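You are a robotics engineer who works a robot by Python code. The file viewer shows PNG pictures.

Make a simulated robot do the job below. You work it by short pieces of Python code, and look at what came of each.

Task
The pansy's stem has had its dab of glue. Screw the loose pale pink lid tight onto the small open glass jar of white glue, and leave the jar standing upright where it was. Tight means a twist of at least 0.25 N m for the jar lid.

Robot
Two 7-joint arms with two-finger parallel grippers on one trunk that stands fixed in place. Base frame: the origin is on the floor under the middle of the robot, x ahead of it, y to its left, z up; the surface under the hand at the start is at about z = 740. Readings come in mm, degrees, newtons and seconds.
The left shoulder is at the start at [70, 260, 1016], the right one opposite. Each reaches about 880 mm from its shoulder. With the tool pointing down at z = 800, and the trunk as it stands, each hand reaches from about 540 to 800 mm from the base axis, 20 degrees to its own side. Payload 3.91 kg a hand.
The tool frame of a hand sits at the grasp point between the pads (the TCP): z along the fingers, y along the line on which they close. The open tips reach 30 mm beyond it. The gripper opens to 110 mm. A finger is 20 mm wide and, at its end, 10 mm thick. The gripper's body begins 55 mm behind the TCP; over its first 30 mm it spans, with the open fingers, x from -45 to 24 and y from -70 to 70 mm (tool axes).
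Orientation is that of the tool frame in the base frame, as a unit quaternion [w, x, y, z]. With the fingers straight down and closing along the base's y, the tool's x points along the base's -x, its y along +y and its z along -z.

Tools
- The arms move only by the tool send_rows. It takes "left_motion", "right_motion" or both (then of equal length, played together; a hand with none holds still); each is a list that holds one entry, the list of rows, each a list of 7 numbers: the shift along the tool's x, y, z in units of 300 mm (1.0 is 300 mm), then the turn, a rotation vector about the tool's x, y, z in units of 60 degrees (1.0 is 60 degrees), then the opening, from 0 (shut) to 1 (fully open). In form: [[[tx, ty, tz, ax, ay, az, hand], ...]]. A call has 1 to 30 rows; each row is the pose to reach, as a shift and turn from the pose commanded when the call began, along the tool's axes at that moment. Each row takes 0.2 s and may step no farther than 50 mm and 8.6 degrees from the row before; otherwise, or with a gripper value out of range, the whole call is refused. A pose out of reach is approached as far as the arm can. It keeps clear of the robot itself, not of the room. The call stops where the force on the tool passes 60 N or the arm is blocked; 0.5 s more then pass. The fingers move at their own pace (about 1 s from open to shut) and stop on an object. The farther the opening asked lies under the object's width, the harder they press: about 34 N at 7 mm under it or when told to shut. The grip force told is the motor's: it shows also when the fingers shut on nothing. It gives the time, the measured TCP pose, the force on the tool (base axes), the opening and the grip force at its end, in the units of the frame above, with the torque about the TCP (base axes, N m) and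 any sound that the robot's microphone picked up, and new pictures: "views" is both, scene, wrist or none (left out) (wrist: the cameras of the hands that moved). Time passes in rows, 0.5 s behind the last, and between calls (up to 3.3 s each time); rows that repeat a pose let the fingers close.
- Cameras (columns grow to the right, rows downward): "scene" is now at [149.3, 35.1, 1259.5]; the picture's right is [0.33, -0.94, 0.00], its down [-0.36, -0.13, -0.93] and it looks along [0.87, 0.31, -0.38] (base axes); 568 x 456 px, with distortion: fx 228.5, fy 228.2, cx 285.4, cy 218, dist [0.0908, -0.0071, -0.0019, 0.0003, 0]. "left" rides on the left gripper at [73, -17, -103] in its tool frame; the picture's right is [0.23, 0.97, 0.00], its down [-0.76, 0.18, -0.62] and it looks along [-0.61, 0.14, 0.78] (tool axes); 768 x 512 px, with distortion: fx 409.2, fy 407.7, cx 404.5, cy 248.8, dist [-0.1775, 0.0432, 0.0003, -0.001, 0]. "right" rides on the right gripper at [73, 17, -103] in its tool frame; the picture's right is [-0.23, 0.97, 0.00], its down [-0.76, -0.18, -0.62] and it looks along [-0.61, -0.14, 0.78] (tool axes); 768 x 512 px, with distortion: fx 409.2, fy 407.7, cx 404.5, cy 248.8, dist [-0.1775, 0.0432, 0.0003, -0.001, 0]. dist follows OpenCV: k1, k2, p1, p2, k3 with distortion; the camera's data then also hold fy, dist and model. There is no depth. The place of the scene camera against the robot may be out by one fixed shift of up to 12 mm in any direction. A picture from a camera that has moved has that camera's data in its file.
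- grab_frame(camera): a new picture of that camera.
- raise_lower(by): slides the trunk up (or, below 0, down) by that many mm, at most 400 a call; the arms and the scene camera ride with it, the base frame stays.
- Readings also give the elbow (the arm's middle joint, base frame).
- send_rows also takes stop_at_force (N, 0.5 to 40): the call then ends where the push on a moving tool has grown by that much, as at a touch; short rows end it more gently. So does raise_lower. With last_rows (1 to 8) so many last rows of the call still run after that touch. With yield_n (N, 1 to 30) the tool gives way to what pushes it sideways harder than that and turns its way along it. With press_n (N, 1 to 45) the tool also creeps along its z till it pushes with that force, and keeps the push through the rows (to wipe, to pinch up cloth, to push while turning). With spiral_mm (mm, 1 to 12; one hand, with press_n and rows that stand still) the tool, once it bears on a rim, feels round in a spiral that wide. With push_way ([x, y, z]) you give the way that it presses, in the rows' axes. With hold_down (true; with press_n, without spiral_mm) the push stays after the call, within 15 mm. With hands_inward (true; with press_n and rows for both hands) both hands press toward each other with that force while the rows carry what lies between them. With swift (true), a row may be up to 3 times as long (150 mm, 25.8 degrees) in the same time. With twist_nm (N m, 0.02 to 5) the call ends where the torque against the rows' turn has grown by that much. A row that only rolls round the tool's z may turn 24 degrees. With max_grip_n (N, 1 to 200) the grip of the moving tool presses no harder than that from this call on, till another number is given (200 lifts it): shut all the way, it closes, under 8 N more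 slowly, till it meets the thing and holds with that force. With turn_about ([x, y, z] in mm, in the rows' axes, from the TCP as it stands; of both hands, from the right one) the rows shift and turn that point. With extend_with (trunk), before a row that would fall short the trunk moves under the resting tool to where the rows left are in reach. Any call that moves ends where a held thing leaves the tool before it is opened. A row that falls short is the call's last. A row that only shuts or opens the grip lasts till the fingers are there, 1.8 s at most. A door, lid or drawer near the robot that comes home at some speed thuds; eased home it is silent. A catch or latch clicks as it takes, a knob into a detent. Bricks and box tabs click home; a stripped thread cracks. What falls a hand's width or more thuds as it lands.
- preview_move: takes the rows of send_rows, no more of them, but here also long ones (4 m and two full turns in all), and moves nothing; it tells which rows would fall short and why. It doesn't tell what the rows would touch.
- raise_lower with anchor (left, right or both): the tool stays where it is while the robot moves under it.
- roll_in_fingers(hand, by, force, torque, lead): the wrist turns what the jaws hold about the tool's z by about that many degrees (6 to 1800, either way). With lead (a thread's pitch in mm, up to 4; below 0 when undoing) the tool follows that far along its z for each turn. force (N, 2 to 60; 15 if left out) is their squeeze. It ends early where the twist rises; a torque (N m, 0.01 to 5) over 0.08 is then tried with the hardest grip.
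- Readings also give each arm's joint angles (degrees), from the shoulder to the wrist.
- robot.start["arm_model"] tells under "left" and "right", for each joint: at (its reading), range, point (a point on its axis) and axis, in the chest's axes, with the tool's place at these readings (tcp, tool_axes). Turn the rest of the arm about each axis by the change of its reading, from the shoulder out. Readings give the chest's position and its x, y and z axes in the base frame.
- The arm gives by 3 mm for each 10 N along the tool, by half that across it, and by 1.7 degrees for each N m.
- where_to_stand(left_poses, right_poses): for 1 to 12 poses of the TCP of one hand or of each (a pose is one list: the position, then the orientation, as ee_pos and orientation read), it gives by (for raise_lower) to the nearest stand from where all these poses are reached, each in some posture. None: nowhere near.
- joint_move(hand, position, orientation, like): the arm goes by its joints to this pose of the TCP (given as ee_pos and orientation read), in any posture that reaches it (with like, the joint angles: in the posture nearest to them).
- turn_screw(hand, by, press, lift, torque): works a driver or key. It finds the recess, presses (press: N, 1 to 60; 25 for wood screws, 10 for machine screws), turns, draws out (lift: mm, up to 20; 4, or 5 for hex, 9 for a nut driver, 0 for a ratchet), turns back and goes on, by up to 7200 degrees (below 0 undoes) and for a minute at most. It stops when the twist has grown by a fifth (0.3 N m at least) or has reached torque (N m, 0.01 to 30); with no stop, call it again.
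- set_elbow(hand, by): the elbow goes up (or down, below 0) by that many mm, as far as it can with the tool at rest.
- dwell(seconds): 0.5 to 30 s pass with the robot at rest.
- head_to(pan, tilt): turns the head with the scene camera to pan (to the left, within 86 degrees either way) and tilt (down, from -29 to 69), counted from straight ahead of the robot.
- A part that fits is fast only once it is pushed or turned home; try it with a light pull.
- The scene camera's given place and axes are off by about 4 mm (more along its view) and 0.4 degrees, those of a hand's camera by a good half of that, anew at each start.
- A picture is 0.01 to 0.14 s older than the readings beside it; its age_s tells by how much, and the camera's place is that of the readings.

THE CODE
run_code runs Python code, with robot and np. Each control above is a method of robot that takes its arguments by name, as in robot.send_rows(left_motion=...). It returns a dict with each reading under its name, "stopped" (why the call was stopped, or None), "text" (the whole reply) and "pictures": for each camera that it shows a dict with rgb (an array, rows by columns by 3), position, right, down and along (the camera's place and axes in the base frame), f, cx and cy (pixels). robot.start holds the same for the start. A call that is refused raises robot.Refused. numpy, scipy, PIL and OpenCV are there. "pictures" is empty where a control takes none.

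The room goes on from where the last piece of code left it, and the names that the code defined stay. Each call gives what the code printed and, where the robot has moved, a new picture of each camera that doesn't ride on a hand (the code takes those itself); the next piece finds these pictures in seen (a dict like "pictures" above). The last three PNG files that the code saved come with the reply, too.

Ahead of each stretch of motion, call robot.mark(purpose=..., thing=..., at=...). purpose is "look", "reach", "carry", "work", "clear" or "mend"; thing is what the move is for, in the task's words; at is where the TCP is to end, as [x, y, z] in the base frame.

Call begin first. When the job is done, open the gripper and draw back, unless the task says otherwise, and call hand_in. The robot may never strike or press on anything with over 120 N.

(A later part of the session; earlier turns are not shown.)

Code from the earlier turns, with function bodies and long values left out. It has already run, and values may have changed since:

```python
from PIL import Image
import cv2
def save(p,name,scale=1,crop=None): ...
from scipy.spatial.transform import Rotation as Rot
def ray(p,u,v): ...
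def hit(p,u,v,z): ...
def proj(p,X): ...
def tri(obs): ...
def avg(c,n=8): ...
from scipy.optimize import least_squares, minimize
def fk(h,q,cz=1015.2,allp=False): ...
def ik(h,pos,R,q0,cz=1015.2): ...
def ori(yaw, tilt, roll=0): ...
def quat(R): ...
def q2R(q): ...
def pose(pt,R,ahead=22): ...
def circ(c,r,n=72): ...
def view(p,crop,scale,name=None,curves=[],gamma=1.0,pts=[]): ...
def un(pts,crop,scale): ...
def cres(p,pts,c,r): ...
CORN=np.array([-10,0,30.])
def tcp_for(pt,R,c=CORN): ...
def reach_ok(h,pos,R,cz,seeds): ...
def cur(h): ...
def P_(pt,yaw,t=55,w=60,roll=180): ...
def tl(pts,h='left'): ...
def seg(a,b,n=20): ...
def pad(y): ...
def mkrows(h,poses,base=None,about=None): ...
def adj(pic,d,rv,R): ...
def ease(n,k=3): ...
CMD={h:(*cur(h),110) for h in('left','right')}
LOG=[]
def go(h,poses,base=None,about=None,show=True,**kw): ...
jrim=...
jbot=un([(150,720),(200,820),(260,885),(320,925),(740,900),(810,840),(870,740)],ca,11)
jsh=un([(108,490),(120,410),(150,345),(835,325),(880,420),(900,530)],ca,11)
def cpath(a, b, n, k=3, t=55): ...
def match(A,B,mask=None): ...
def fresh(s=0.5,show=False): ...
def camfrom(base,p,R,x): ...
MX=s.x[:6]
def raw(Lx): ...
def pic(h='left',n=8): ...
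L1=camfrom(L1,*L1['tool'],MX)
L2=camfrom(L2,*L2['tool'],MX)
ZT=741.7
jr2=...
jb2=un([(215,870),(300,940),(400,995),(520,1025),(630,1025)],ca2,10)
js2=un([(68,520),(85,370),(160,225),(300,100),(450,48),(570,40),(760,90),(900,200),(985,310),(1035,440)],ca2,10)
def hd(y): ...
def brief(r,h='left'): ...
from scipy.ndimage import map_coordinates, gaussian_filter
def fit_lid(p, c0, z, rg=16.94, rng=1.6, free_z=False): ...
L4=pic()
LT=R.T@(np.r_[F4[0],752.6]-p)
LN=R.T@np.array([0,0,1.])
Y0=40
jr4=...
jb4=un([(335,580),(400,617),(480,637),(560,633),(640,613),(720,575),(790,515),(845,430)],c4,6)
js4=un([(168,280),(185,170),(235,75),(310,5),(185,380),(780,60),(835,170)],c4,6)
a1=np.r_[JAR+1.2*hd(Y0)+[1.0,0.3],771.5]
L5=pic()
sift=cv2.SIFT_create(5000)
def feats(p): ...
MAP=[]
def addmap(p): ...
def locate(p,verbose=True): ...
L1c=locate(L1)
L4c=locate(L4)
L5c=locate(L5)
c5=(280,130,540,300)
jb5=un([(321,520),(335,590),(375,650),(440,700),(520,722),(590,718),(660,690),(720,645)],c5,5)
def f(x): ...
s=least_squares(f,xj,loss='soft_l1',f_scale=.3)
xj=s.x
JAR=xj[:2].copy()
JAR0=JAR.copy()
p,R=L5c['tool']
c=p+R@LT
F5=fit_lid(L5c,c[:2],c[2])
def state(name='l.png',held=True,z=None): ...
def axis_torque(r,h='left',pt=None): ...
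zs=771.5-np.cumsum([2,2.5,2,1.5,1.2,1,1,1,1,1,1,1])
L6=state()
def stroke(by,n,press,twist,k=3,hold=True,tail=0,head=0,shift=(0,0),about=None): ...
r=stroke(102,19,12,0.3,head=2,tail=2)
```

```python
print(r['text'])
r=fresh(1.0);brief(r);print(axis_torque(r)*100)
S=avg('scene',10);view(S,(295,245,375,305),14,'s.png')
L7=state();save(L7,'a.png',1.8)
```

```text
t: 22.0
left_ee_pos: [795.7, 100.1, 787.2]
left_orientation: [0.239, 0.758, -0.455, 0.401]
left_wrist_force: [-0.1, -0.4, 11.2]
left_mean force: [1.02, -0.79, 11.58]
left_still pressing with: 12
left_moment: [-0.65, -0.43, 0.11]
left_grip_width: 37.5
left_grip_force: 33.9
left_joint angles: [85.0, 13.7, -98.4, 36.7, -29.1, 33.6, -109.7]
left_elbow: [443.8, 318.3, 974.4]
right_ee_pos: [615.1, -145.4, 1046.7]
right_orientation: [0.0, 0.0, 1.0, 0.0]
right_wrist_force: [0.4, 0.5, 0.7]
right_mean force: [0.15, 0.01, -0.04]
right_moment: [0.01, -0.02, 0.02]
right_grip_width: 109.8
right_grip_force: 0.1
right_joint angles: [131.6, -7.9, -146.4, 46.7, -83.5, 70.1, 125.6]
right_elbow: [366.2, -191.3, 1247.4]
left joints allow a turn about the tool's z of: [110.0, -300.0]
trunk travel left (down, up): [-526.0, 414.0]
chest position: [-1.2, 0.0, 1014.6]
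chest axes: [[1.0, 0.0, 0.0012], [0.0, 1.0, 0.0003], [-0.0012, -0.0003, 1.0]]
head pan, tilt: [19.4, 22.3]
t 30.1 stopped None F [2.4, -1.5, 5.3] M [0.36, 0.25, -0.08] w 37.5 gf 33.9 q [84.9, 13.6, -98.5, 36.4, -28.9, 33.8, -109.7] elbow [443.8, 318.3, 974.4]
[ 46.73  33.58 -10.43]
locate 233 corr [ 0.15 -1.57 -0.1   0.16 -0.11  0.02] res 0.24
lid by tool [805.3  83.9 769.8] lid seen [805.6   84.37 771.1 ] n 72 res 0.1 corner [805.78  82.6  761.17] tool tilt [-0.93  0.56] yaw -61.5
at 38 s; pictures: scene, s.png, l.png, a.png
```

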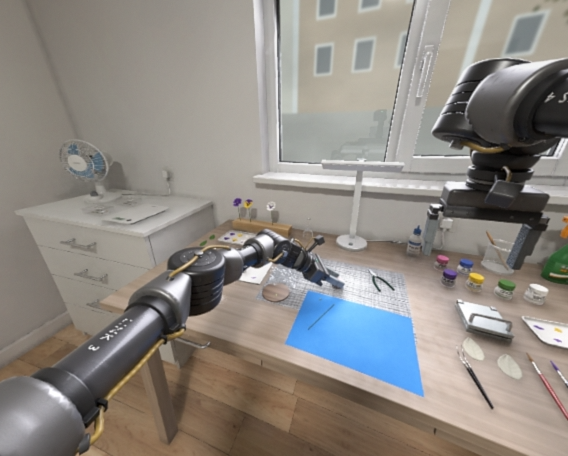

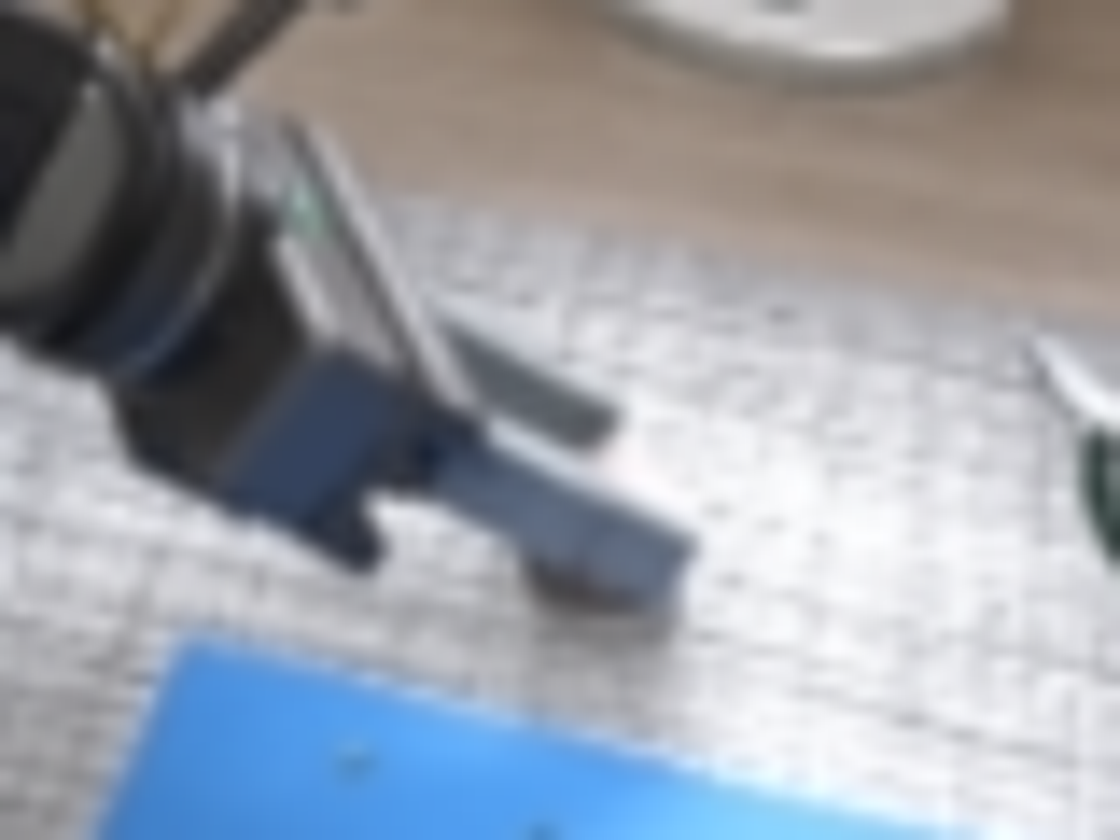

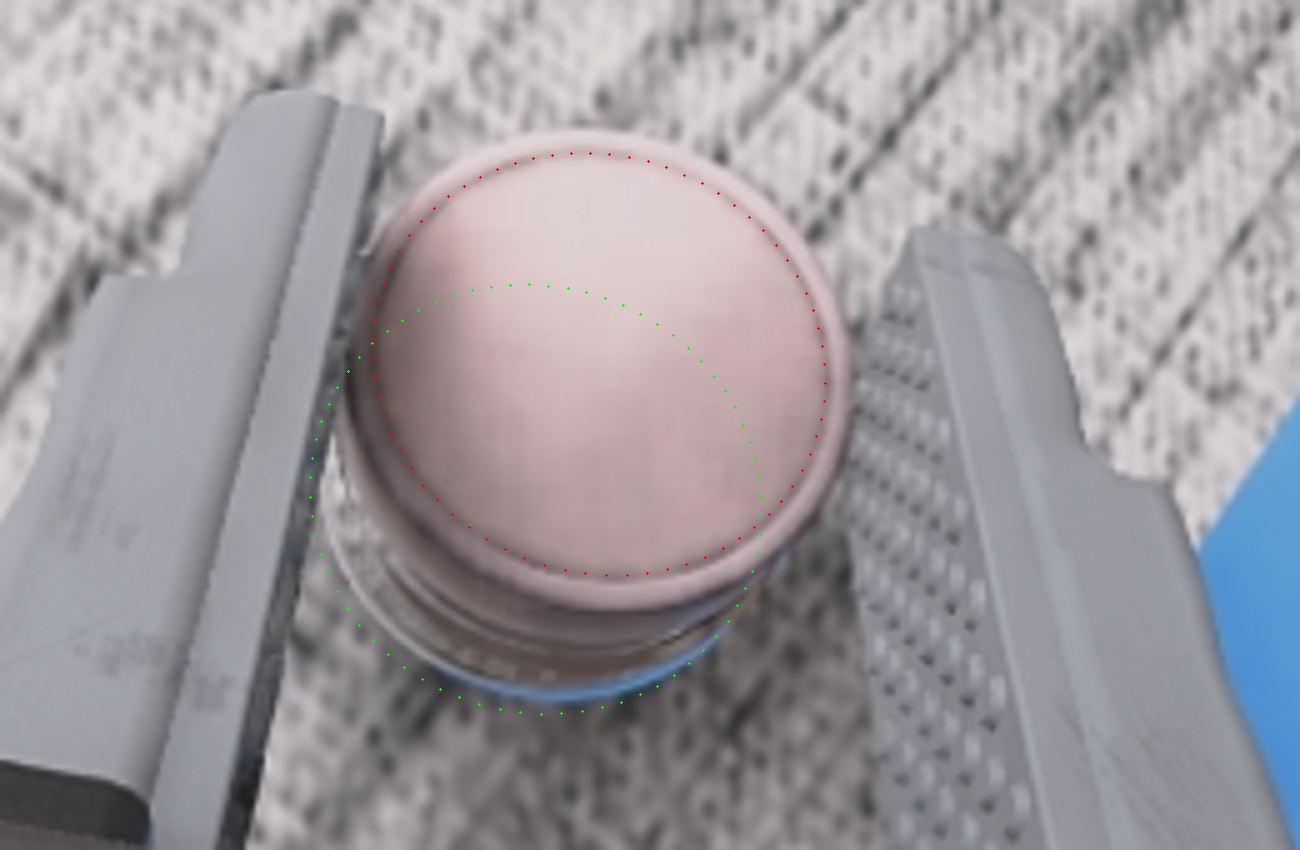

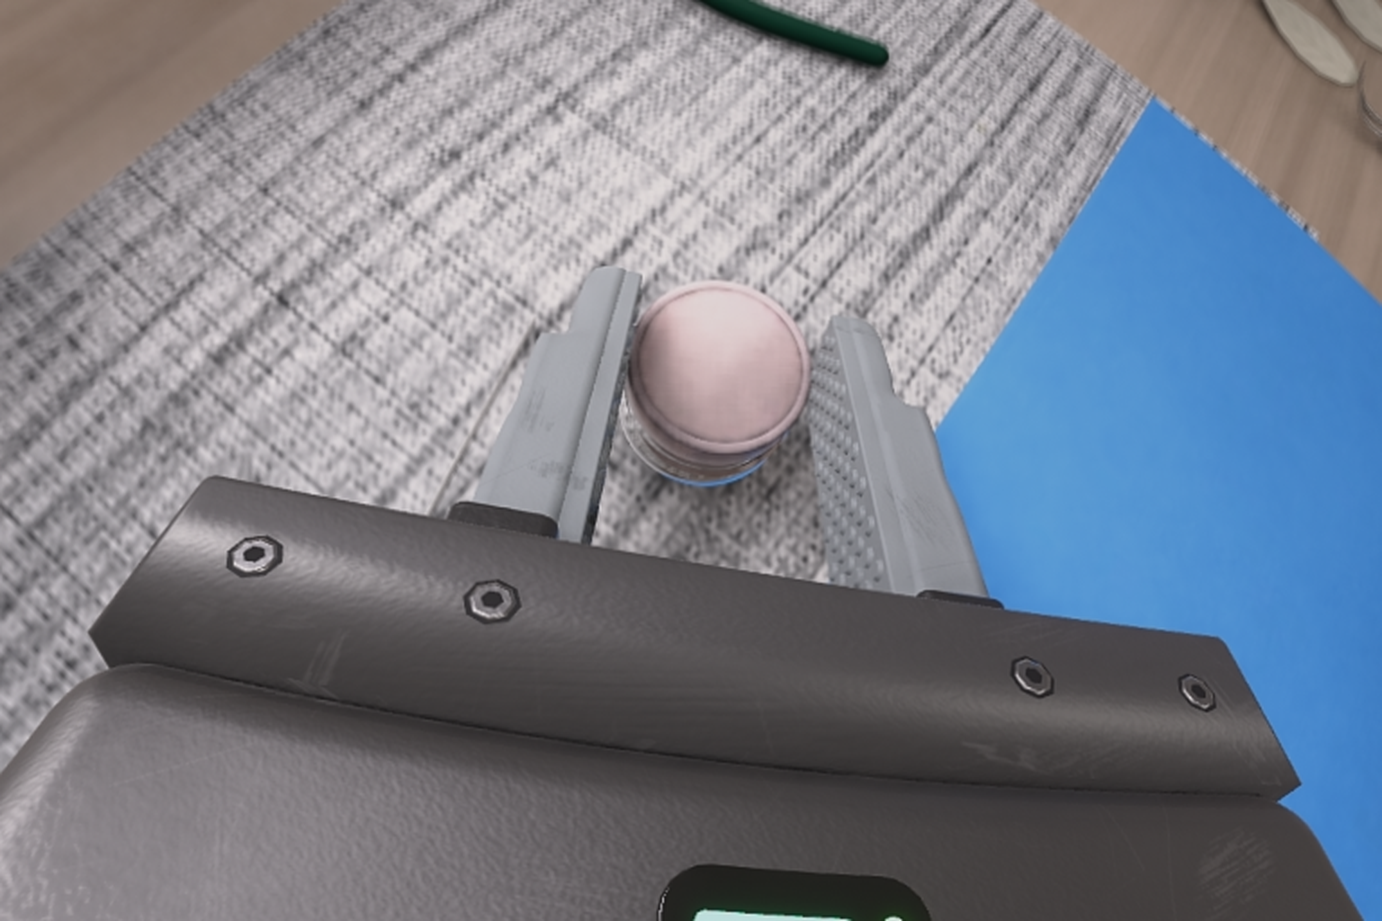

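```python
p,R,_=CMD['left']
r=go('left',[(p,R,48)],show=False);brief(r)
JAR=np.array([805.5,84.4])
L8=state(held=False,z=770.3)
```

```text
err [-1.26  0.01 -8.9 ] [0.26 0.16 0.2 ] corner [805.83  84.71 752.7 ]
t 42.4 stopped None F [1.0, 0.0, 0.4] M [-0.02, -0.03, 0.0] w 48.5 gf 0.1 q [84.7, 13.3, -99.1, 35.9, -29.2, 33.9, -109.7] elbow [444.7, 318.4, 974.2]
locate 1082 corr [-0.71 -1.15  0.34 -0.   -0.19 -0.01] res 0.13
lid by tool [804.83  84.74 761.72] lid seen [806.07  83.46 770.56] n 72 res 0.02 corner [805.2   83.56 753.07] tool tilt [-0.18 -0.19] yaw -61.7
at 42 s; pictures: scene, l.png
```

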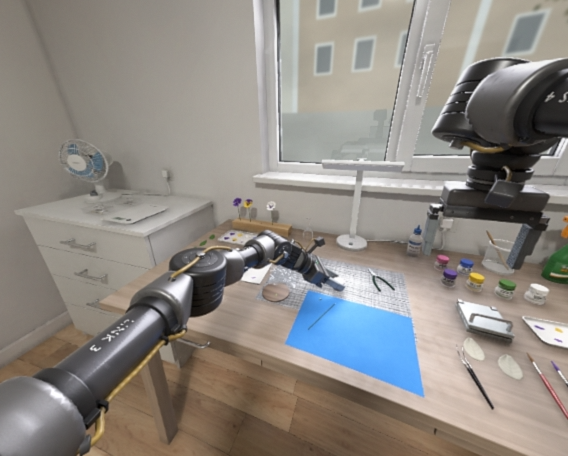

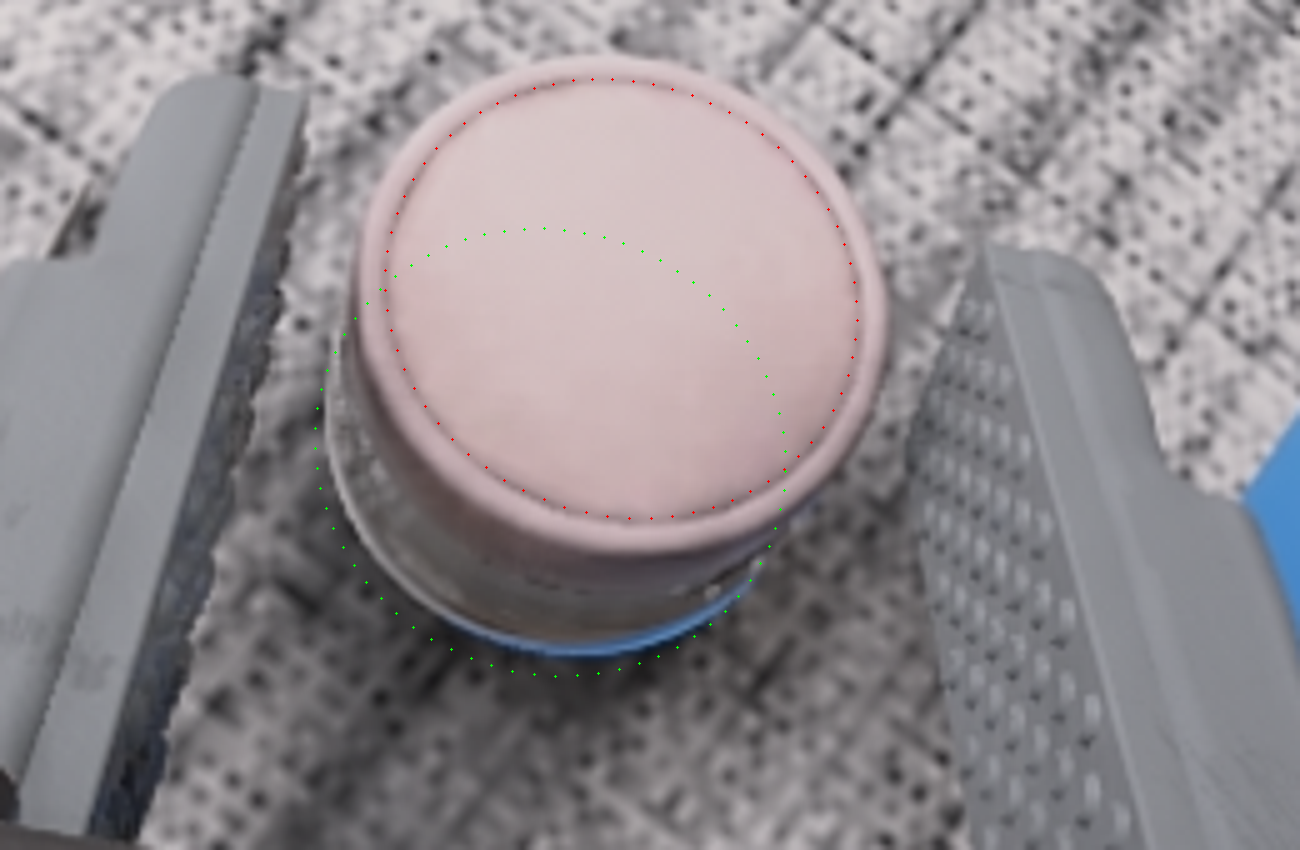

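```python
for l in LOG:
    p,R,pts=fk('left',l['left_joint angles'],l['chest position'][2],True)
    Rr=q2R(l['left_orientation'])
    print(l['t'],np.array(l['left_ee_pos'])-p,np.degrees(Rot.from_matrix(Rr@R.T).as_rotvec()),l.get('left_mean force'),l['left_wrist_force'],l['left_moment'],l['left_ee_pos'],l['chest position'])
print(LOG[-2]['text'])
q=np.array(LOG[-1]['left_joint angles'])
for i in range(7):
    d=np.zeros(7);d[i]=.1;print(i+1,Rot.from_matrix(fk('left',q+d)[1]@fk('left',q)[1].T).as_rotvec()/np.radians(.1))
S=avg('scene',10);view(S,(315,265,360,300),24,'s.png',curves=[circ([*L8['lid'][:2],742],19.3),circ(L8['lid'],19.2)])
view(L8,(335,135,465,270),8,'l.png',gamma=.7)
```

```text
5.6 [ 0.91 -0.28  0.52] [0.08 0.05 0.03] None [0.3, -0.1, -0.3] [0.01, 0.0, -0.01] [718.5, 39.8, 830.3] [-0.9, -0.6, 1015.2]
7.8 [ 0.11 -0.13 -0.82] [-0.02  0.07 -0.03] None [0.2, -0.7, 0.2] [0.0, 0.03, 0.0] [795.3, 20.3, 793.5] [-0.1, -0.5, 1015.3]
8.3 [ 0.35 -0.17 -0.48] [-0.17  0.13  0.01] [-0.15, -0.32, -0.07] [0.0, 0.3, 0.2] [0.0, -0.02, 0.01] [795.4, 20.4, 793.6] [0.0, -0.4, 1015.3]
10.2 [ 0.46 -0.43 -0.8 ] [-0.1   0.07 -0.01] None [-0.3, -0.7, 0.3] [0.0, -0.02, 0.03] [807.7, 18.3, 769.1] [1.4, 0.4, 1015.8]
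11.7 [ 0.23 -0.72 -0.79] [-0.04  0.05 -0.1 ] [-0.03, 0.07, -0.2] [1.1, 0.2, -0.2] [-0.01, 0.0, -0.02] [807.4, 18.5, 769.4] [1.4, 0.5, 1015.8]
14.6 [ 1.19 -0.27  0.39] [-0.   -0.1  -0.04] None [0.2, -0.2, 0.2] [0.03, -0.02, 0.02] [792.6, 75.6, 797.4] [1.4, 0.5, 1016.2]
16.9 [-0.09 -0.95  0.05] [-0.01  0.02  0.04] None [-0.1, 0.2, 0.0] [-0.01, -0.02, 0.03] [792.3, 74.9, 787.4] [1.2, 0.4, 1015.3]
22.0 [-1.42  0.07  1.58] [-0.06 -0.07  0.01] [1.02, -0.79, 11.58] [-0.1, -0.4, 11.2] [-0.65, -0.43, 0.11] [795.7, 100.1, 787.2] [-1.2, 0.0, 1014.6]
30.1 [-1.15  0.71  1.64] [-0.13 -0.25 -0.  ] [1.09, -0.54, 11.65] [2.4, -1.5, 5.3] [0.36, 0.25, -0.08] [796.4, 101.0, 786.4] [-1.4, 0.1, 1014.6]
42.4 [ 0.61 -0.31 -1.47] [ 0.1   0.   -0.02] [-0.04, -0.28, 3.38] [1.0, 0.0, 0.4] [-0.02, -0.03, 0.0] [797.0, 101.2, 778.2] [0.3, -0.1, 1016.0]
t: 30.1
left_ee_pos: [796.4, 101.0, 786.4]
left_orientation: [0.239, 0.757, -0.455, 0.403]
left_wrist_force: [2.4, -1.5, 5.3]
left_mean force: [1.09, -0.54, 11.65]
left_still pressing with: 12
left_moment: [0.36, 0.25, -0.08]
left_grip_width: 37.5
left_grip_force: 33.9
left_joint angles: [84.9, 13.6, -98.5, 36.4, -28.9, 33.8, -109.7]
left_elbow: [443.8, 318.3, 974.4]
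right_ee_pos: [614.9, -145.3, 1046.8]
right_orientation: [0.001, 0.0, 1.0, 0.0]
right_wrist_force: [0.1, -0.6, -0.4]
right_mean force: [0.02, -0.01, -0.21]
right_moment: [0.0, 0.0, -0.01]
right_grip_width: 109.8
right_grip_force: 0.1
right_joint angles: [131.6, -7.9, -146.4, 46.7, -83.5, 70.1, 125.6]
right_elbow: [366.2, -191.3, 1247.4]
trunk travel left (down, up): [-526.0, 414.0]
chest position: [-1.4, 0.1, 1014.6]
chest axes: [[1.0, 0.0, 0.0014], [0.0, 1.0, 0.0002], [-0.0014, -0.0002, 1.0]]
head pan, tilt: [19.4, 22.3]
1 [ 0. -1. -0.]
2 [ 0.09 -0.    1.  ]
3 [-0.97 -0.23  0.09]
4 [-0.13  0.15 -0.98]
5 [-0.4  -0.91 -0.09]
6 [-0.55  0.32 -0.77]
7 [-0.39  0.72  0.58]
at 42 s; pictures: s.png, l.png
```

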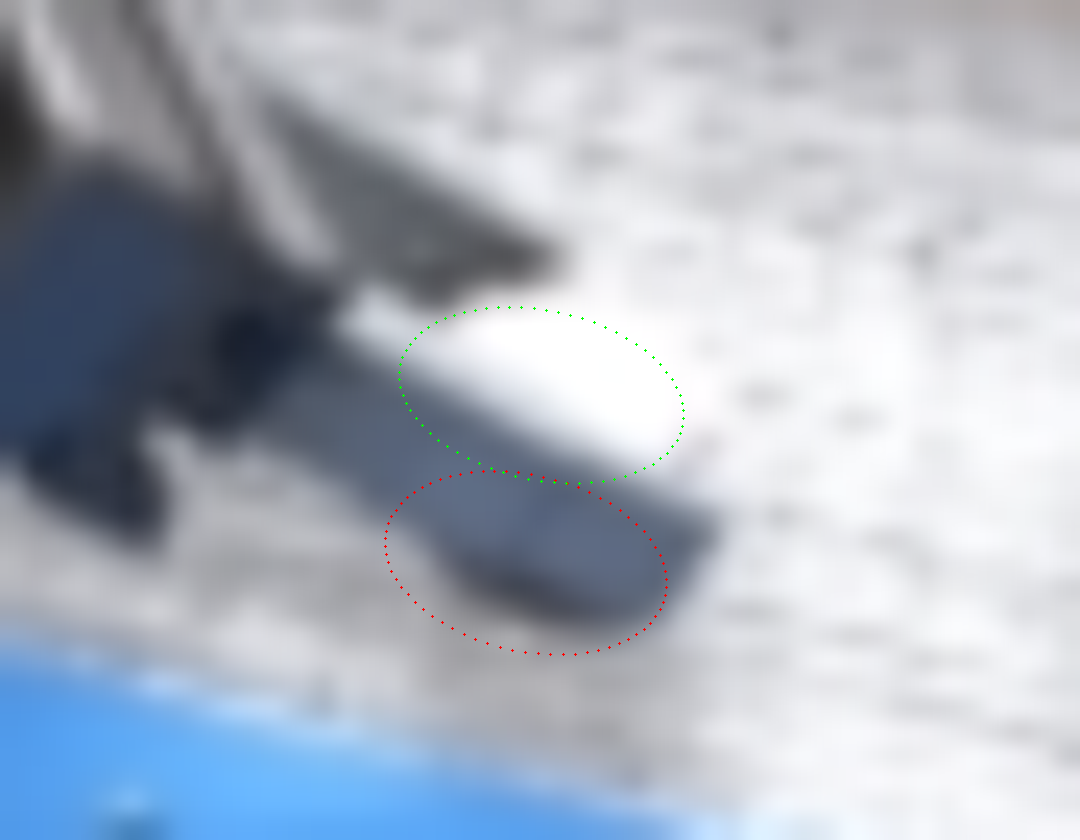

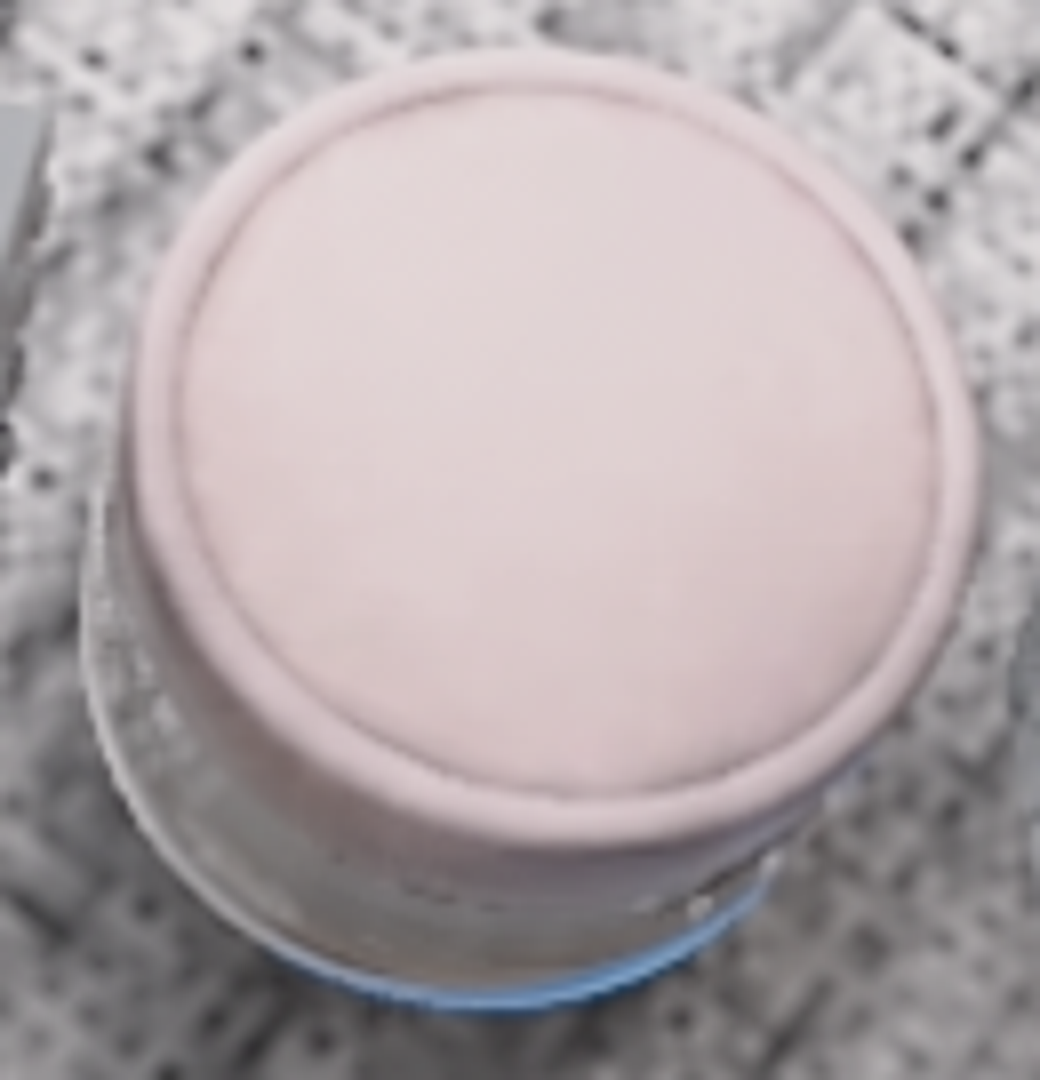

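```python
def sync_z():
    p,R,w=CMD['left'];p=p.copy();p[2]=cur('left')[0][2];CMD['left']=(p,R,w)
def cmd_corner():
    p,R,w=CMD['left'];return p+R@CORN,np.degrees(np.arctan2(R[1,2],R[0,2])),w
sync_z();JAR=L8['lid'][:2].copy();print(cmd_corner())
Y0=38
b=np.r_[JAR+1.2*hd(Y0)+[0.8,0.1],761.7]
r=go('left',cpath(cmd_corner(),(b,Y0,48),15,3),show=False);brief(r)
L9=state(held=False,z=770.3)
def tri_lid(*Ls):
    Fs=[fit_lid(L,L['lid'][:2],L['lid'][2]) for L in Ls]
    s=least_squares(lambda x:np.concatenate([cres(L,F[4],x[:3],x[3+i]) for i,(L,F) in enumerate(zip(Ls,Fs))]),[*Ls[0]['lid']]+[16.6]*len(Ls),loss='soft_l1',f_scale=.2)
    def f2(x):
        n=np.array([x[3]/57.3,x[4]/57.3,1]);o=[]
        for L,F in zip(Ls,Fs):
            for u,v in F[4]:
                oo,d=ray(L,u,v);X=oo+d*((x[:3]-oo)@n)/(d@n);o.append(np.linalg.norm(X-x[:3])-x[5])
        return o
    s2=least_squares(f2,[*s.x[:3],0,0,16.6],loss='soft_l1',f_scale=.2)
    print('triangulated',s.x,'with tilt',s2.x);return s.x[:3]
tri_lid(L8,L9)
```

```text
(array([807.1 ,  84.56, 752.8 ]), np.float64(-62.000000000000014), 48)
err [-2.57  0.9   1.3 ] [-0.11  0.04 -0.14] corner [805.26  85.11 762.97]
t 46.0 stopped None F [0.1, 0.8, 0.3] M [-0.02, 0.02, 0.01] w 48.5 gf 0.1 q [79.8, -14.5, -71.2, 21.9, -39.3, -70.8, -57.9] elbow [426.1, 138.1, 962.4]
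locate 4308 corr [ 1.29 -1.49 -1.07 -0.03  0.08  0.08] res 0.08
lid by tool [805.37  83.09 770.51] lid seen [805.97  82.83 770.5 ] n 72 res 0.09 corner [806.49  83.63 761.87] tool tilt [ 0.08 -0.02] yaw 37.9
triangulated [806.25  83.01 769.68  16.73  16.72] with tilt [806.26  83.   769.67   0.4   -0.06  16.74]
at 46 s; pictures: scene, l.png
```

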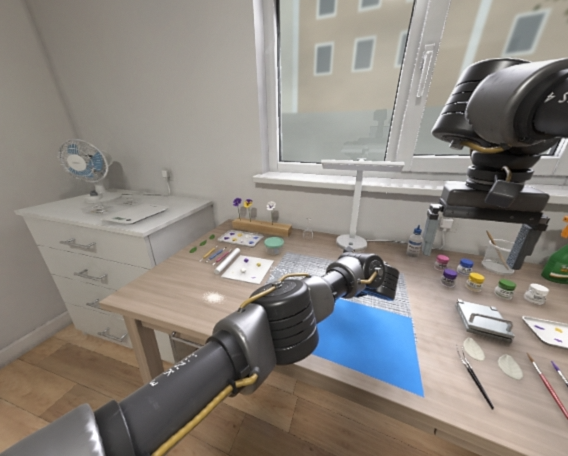

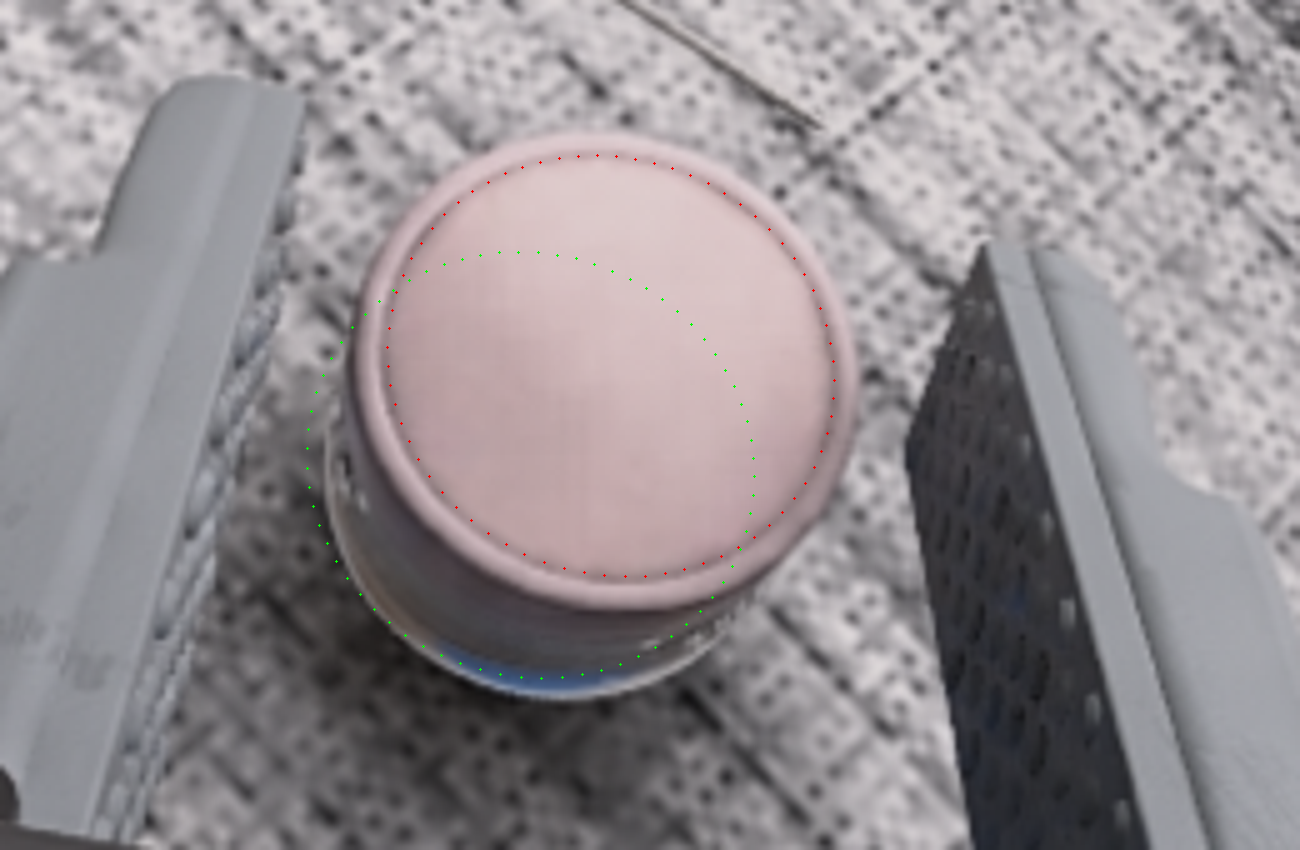

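```python
def side(ims,name):
    W=sum(i.width for i in ims);im=Image.new('RGB',(W,max(i.height for i in ims)));x=0
    for i in ims: im.paste(i,(x,0));x+=i.width
    im.save(name)
L9=state(None,held=False,z=770.3)
side([view(L6,(335,185,455,280),7,gamma=.6),view(L9,(335,185,455,280),7,gamma=.6)],'a.png')
view(L4c,(150,120,285,255),8,'b.png',gamma=1.8)
def rect(L,c,half=21,px=16):
    g=(np.arange(2*half*px)/px-half);X,Y=np.meshgrid(g,g)
    Pn=np.stack([c[0]-Y,c[1]-X,0*X+c[2]],-1).reshape(-1,3);uv=proj(L,Pn).reshape(*X.shape,2).astype(np.float32)
    return cv2.remap(L['rgb'].astype(np.float32),uv[...,0],uv[...,1],cv2.INTER_CUBIC)
def hp(a,s1=3,s2=25,k=40):
    g=a.mean(2);return Image.fromarray(np.clip(128+k*(gaussian_filter(g,s1)-gaussian_filter(g,s2)),0,255).astype(np.uint8)).convert('RGB')
side([hp(rect(L,L['lid'],px=12)) for L in (L6,L8,L9)],'c.png')
```

```text
locate 4295 corr [ 1.29 -1.49 -1.07 -0.03  0.08  0.08] res 0.08
lid by tool [805.37  83.09 770.51] lid seen [805.97  82.82 770.52] n 72 res 0.09 corner [806.49  83.63 761.87] tool tilt [ 0.08 -0.02] yaw 37.9
at 46 s; pictures: a.png, b.png, c.png
```

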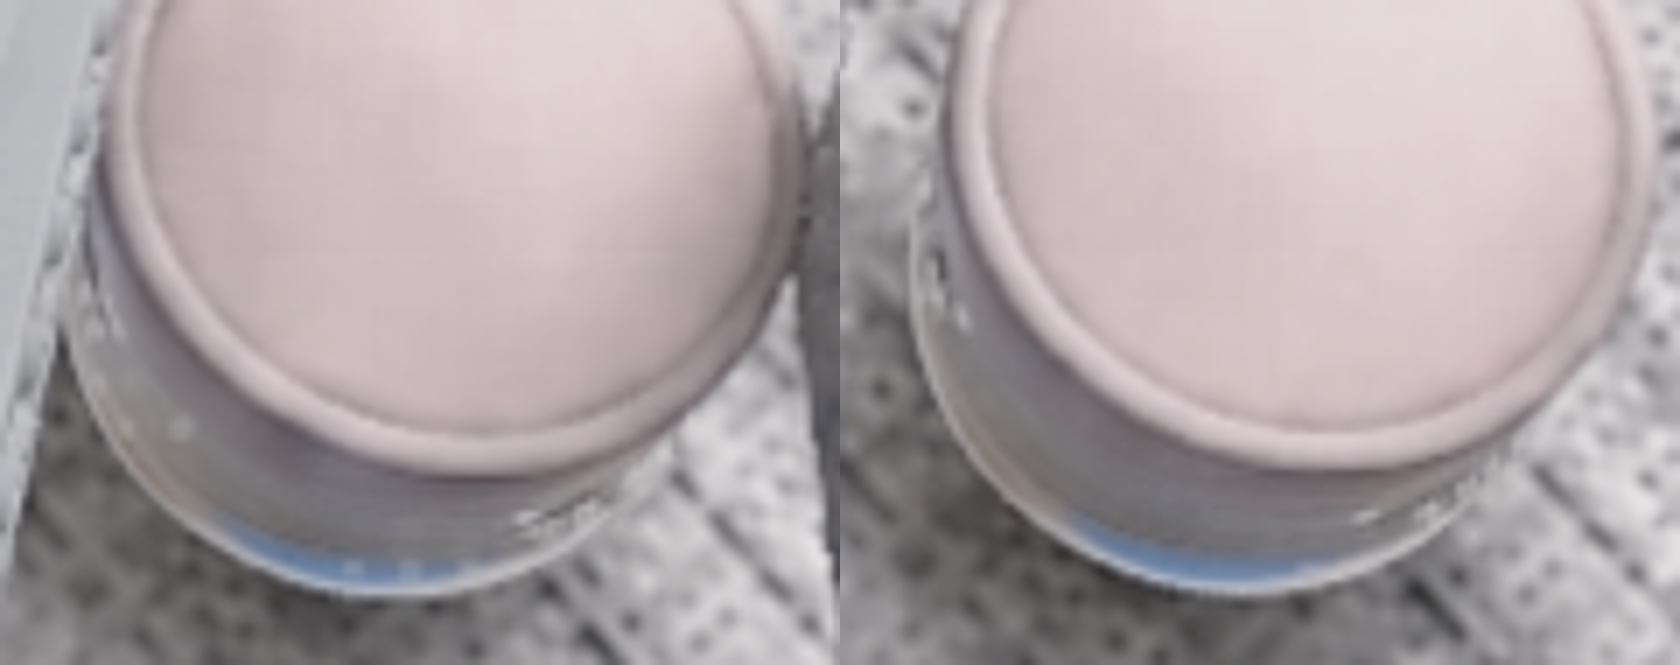

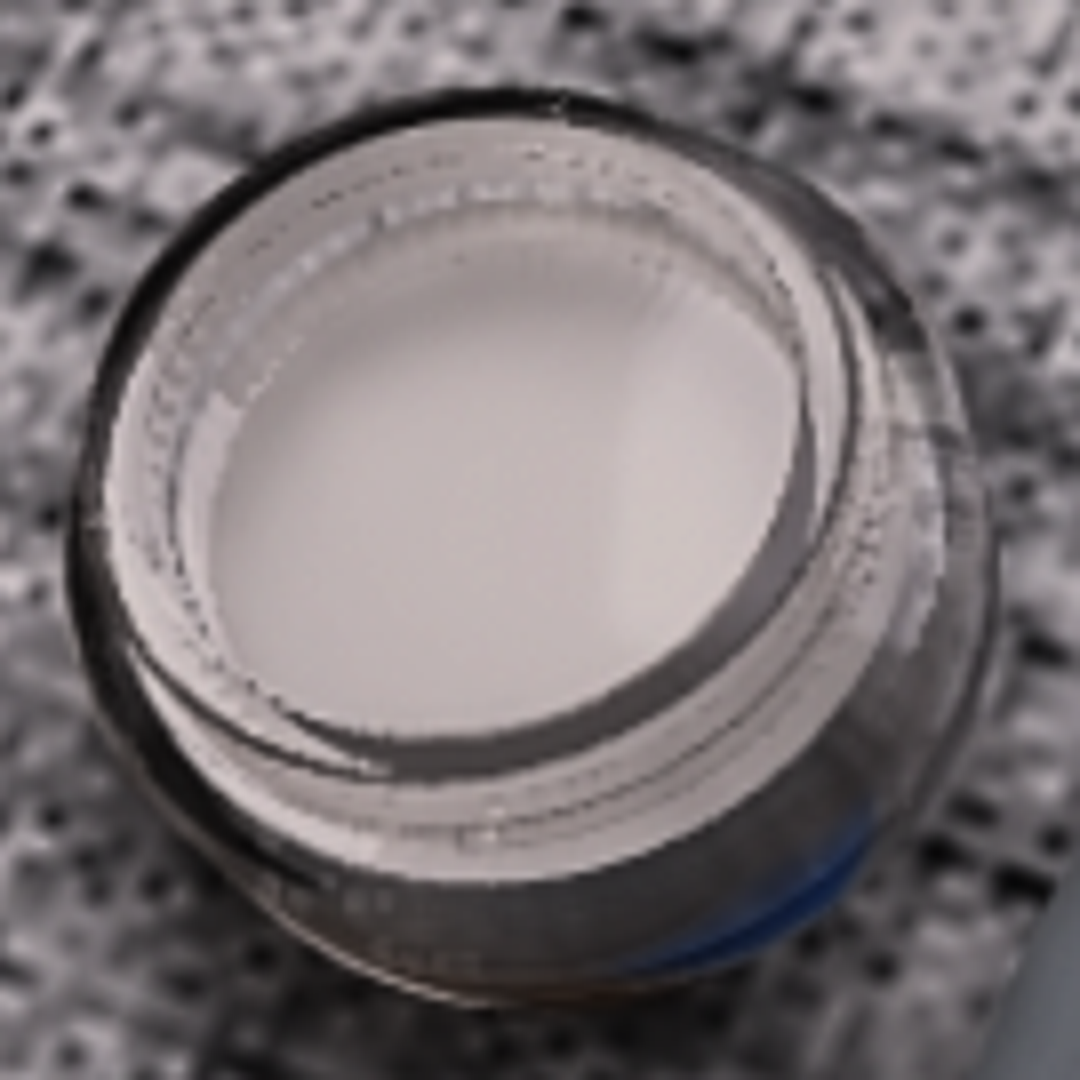

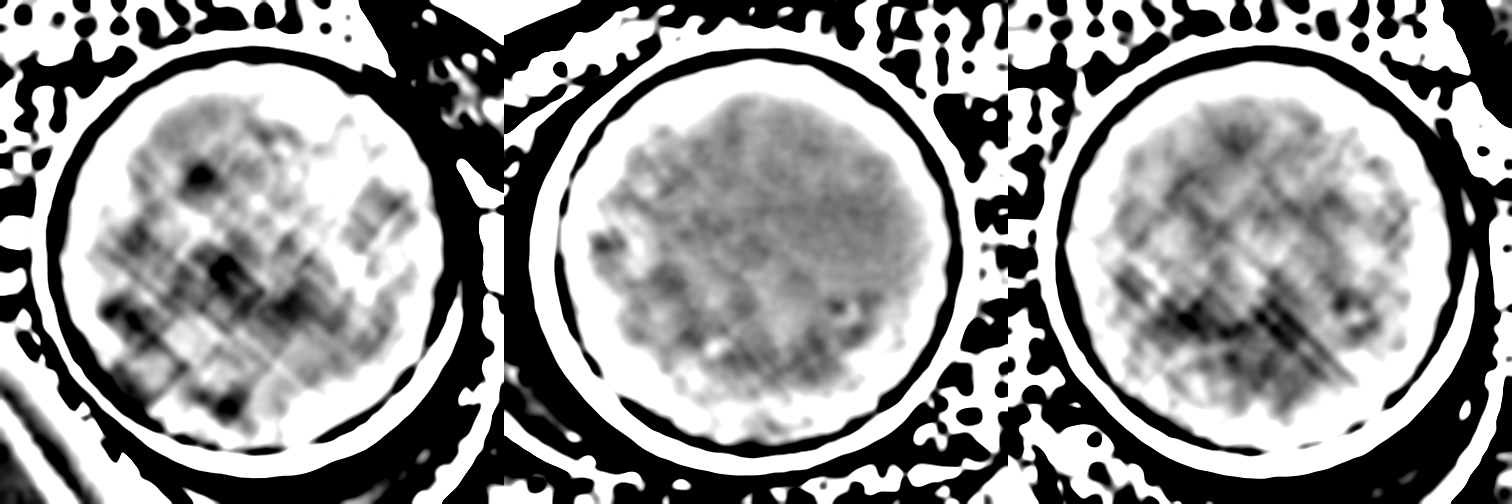

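```python
JAR=np.array([806.25,83.0])
c,y,w=cmd_corner();want=np.r_[JAR+1.2*hd(y),761.7];p,R=L9['tool'];d=want-(p+R@CORN);print(d)
r=go('left',[P_(c+d*[1,1,0],y,55,44),P_(c+d*[1,1,0],y,55,0)],show=False,max_grip_n=16);brief(r);print(axis_torque(r)*100)
def stroke2(by,n,dz,twist=None,k=3,tail=2,shift=(0,0),nd=3,**kw):
    p,R,_=CMD['left'];c=p+R@LT;ps=[(p-[0,0,dz*s],R,0) for s in ease(nd,2)] if dz else []
    for s in list(ease(n,k))+[1]*tail:
        Rz=Rot.from_euler('z',-by*s,degrees=True).as_matrix();ps.append((c-[0,0,dz]+np.r_[shift,0]*s-Rz@R@LT,Rz@R,0))
    if twist: kw['twist_nm']=twist
    r=go('left',ps,about=LT,show=False,**kw);brief(r);print('mean F',r.get('left_mean force'),'torque about lid',axis_torque(r)*100,'Ncm');return r
r=stroke2(102,17,7.5,0.35,shift=(0,1.5))
for i in range(3):
    r=fresh();print(r['left_wrist_force'],r['left_mean force'],axis_torque(r)*100)
L10=state()
```

```text
[ 0.7   0.11 -0.17]
err [-0.97  0.19  0.9 ] [-0.07  0.06  0.  ] corner [807.52  84.57 762.57]
t 47.4 stopped None F [1.0, -0.1, 0.6] M [0.03, -0.01, 0.03] w 37.8 gf 14.2 q [79.8, -14.7, -71.2, 21.3, -38.7, -70.5, -58.4] elbow [425.1, 136.8, 960.9]
[2.51 1.5  4.24]
err [-2.63 -0.64  5.1 ] [-0.36 -0.32 -0.08] corner [805.18  83.3  759.46]
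t 52.2 stopped None F [1.6, -0.9, 3.7] M [0.29, 0.16, -0.05] w 37.6 gf 16.7 q [85.3, 11.7, -102.3, 32.2, -27.0, 39.3, -109.2] elbow [445.9, 306.6, 976.7]
mean F [0.58, -0.45, 7.82] torque about lid [36.35 21.62 -6.81] Ncm
[0.5, -0.4, 11.9] [0.83, -0.44, 8.06] [-34.53 -19.67  10.53]
[0.6, -0.3, 12.4] [0.93, -0.93, 8.26] [-10.91  -6.1    2.29]
[-0.3, -0.2, 12.3] [0.88, -0.82, 8.29] [-34.23 -18.68   8.63]
locate 1058 corr [ 0.54 -0.89  0.07  0.06 -0.23  0.03] res 0.14
lid by tool [805.2   83.93 767.65] lid seen [805.11  85.18 771.23] n 71 res 0.02 corner [805.58  82.65 759.01] tool tilt [-0.62  0.32] yaw -63.9
at 56 s; pictures: scene, l.png
```

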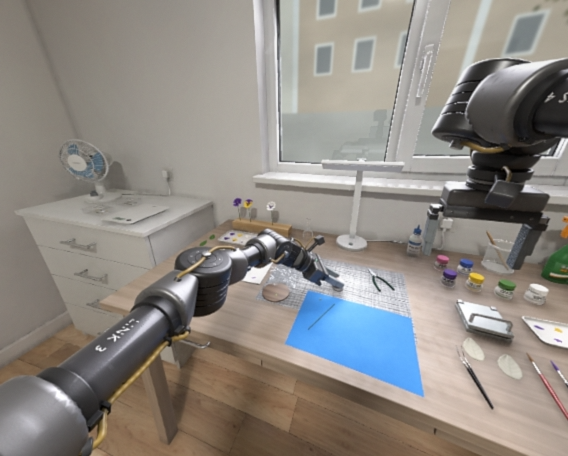

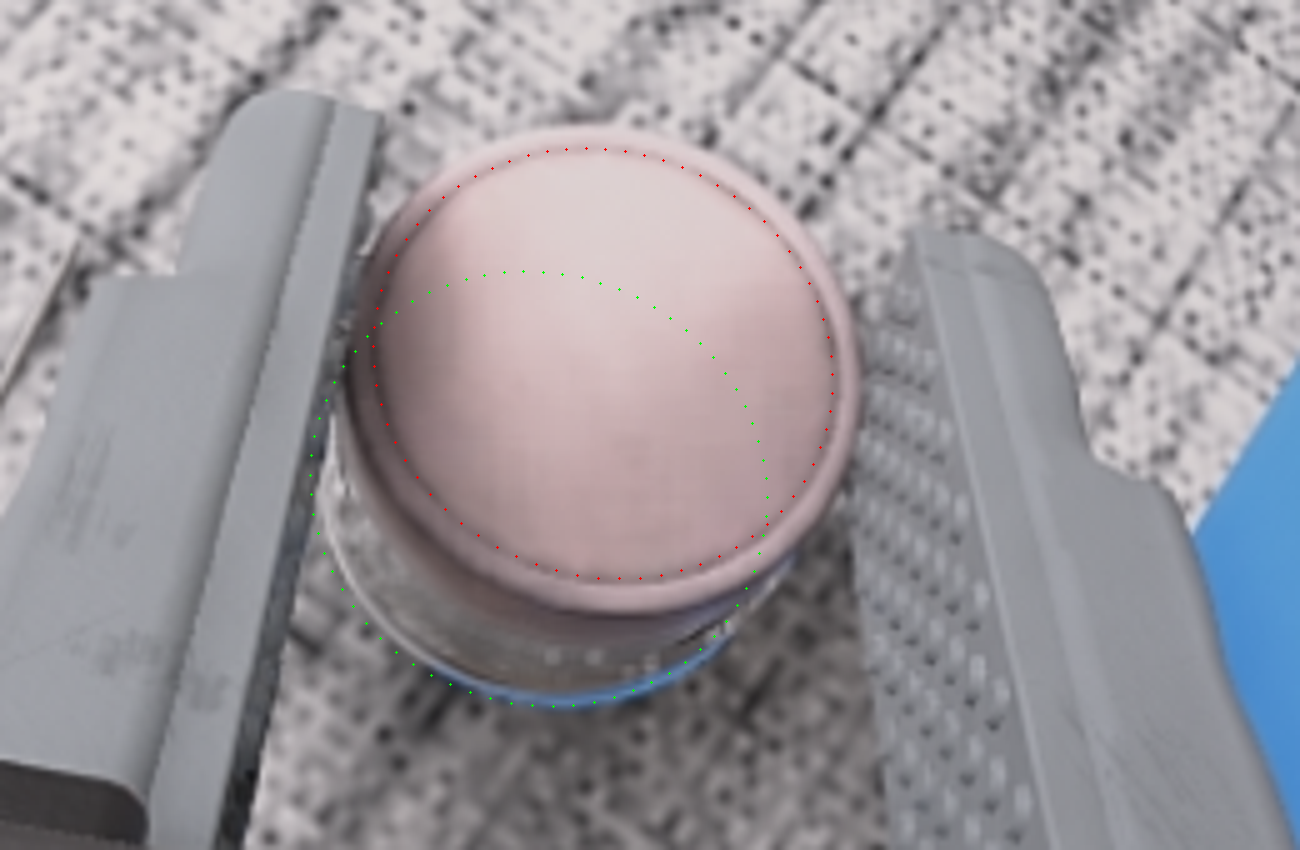

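```python
c,y,w=cmd_corner();print(c,y)
b=np.r_[c[:2]+[-0.3,0.3],747.3]
robot.mark(purpose='reach',thing='glue jar with the lid on it',at=[float(v) for v in P_(b,y)[0]])
path=[P_(c,y,55,48)]+cpath((c,y,48),(b,y,48),3,2)
r=go('left',path,show=False);brief(r)
JAR=np.array([805.4,84.4])
L11=state(held=False,z=770.3)
```

```text
[807.69  84.11 754.2 ] -64.0
err [-0.83 -0.44  1.5 ] [ 0.17 -0.05 -0.17] corner [806.53  84.02 748.76]
t 58.4 stopped None F [-0.6, -0.5, -0.8] M [0.02, -0.01, 0.01] w 47.6 gf 0.1 q [84.6, 11.3, -103.0, 31.1, -26.5, 39.7, -109.3] elbow [446.7, 304.0, 973.0]
locate 1011 corr [-0.94 -0.13 -0.95 -0.01 -0.15  0.05] res 0.13
lid by tool [805.33  85.11 756.47] lid seen [805.01  85.37 770.49] n 72 res 0.05 corner [805.67  83.89 747.83] tool tilt [-0.35 -0.09] yaw -63.9
at 58 s; pictures: scene, l.png
```

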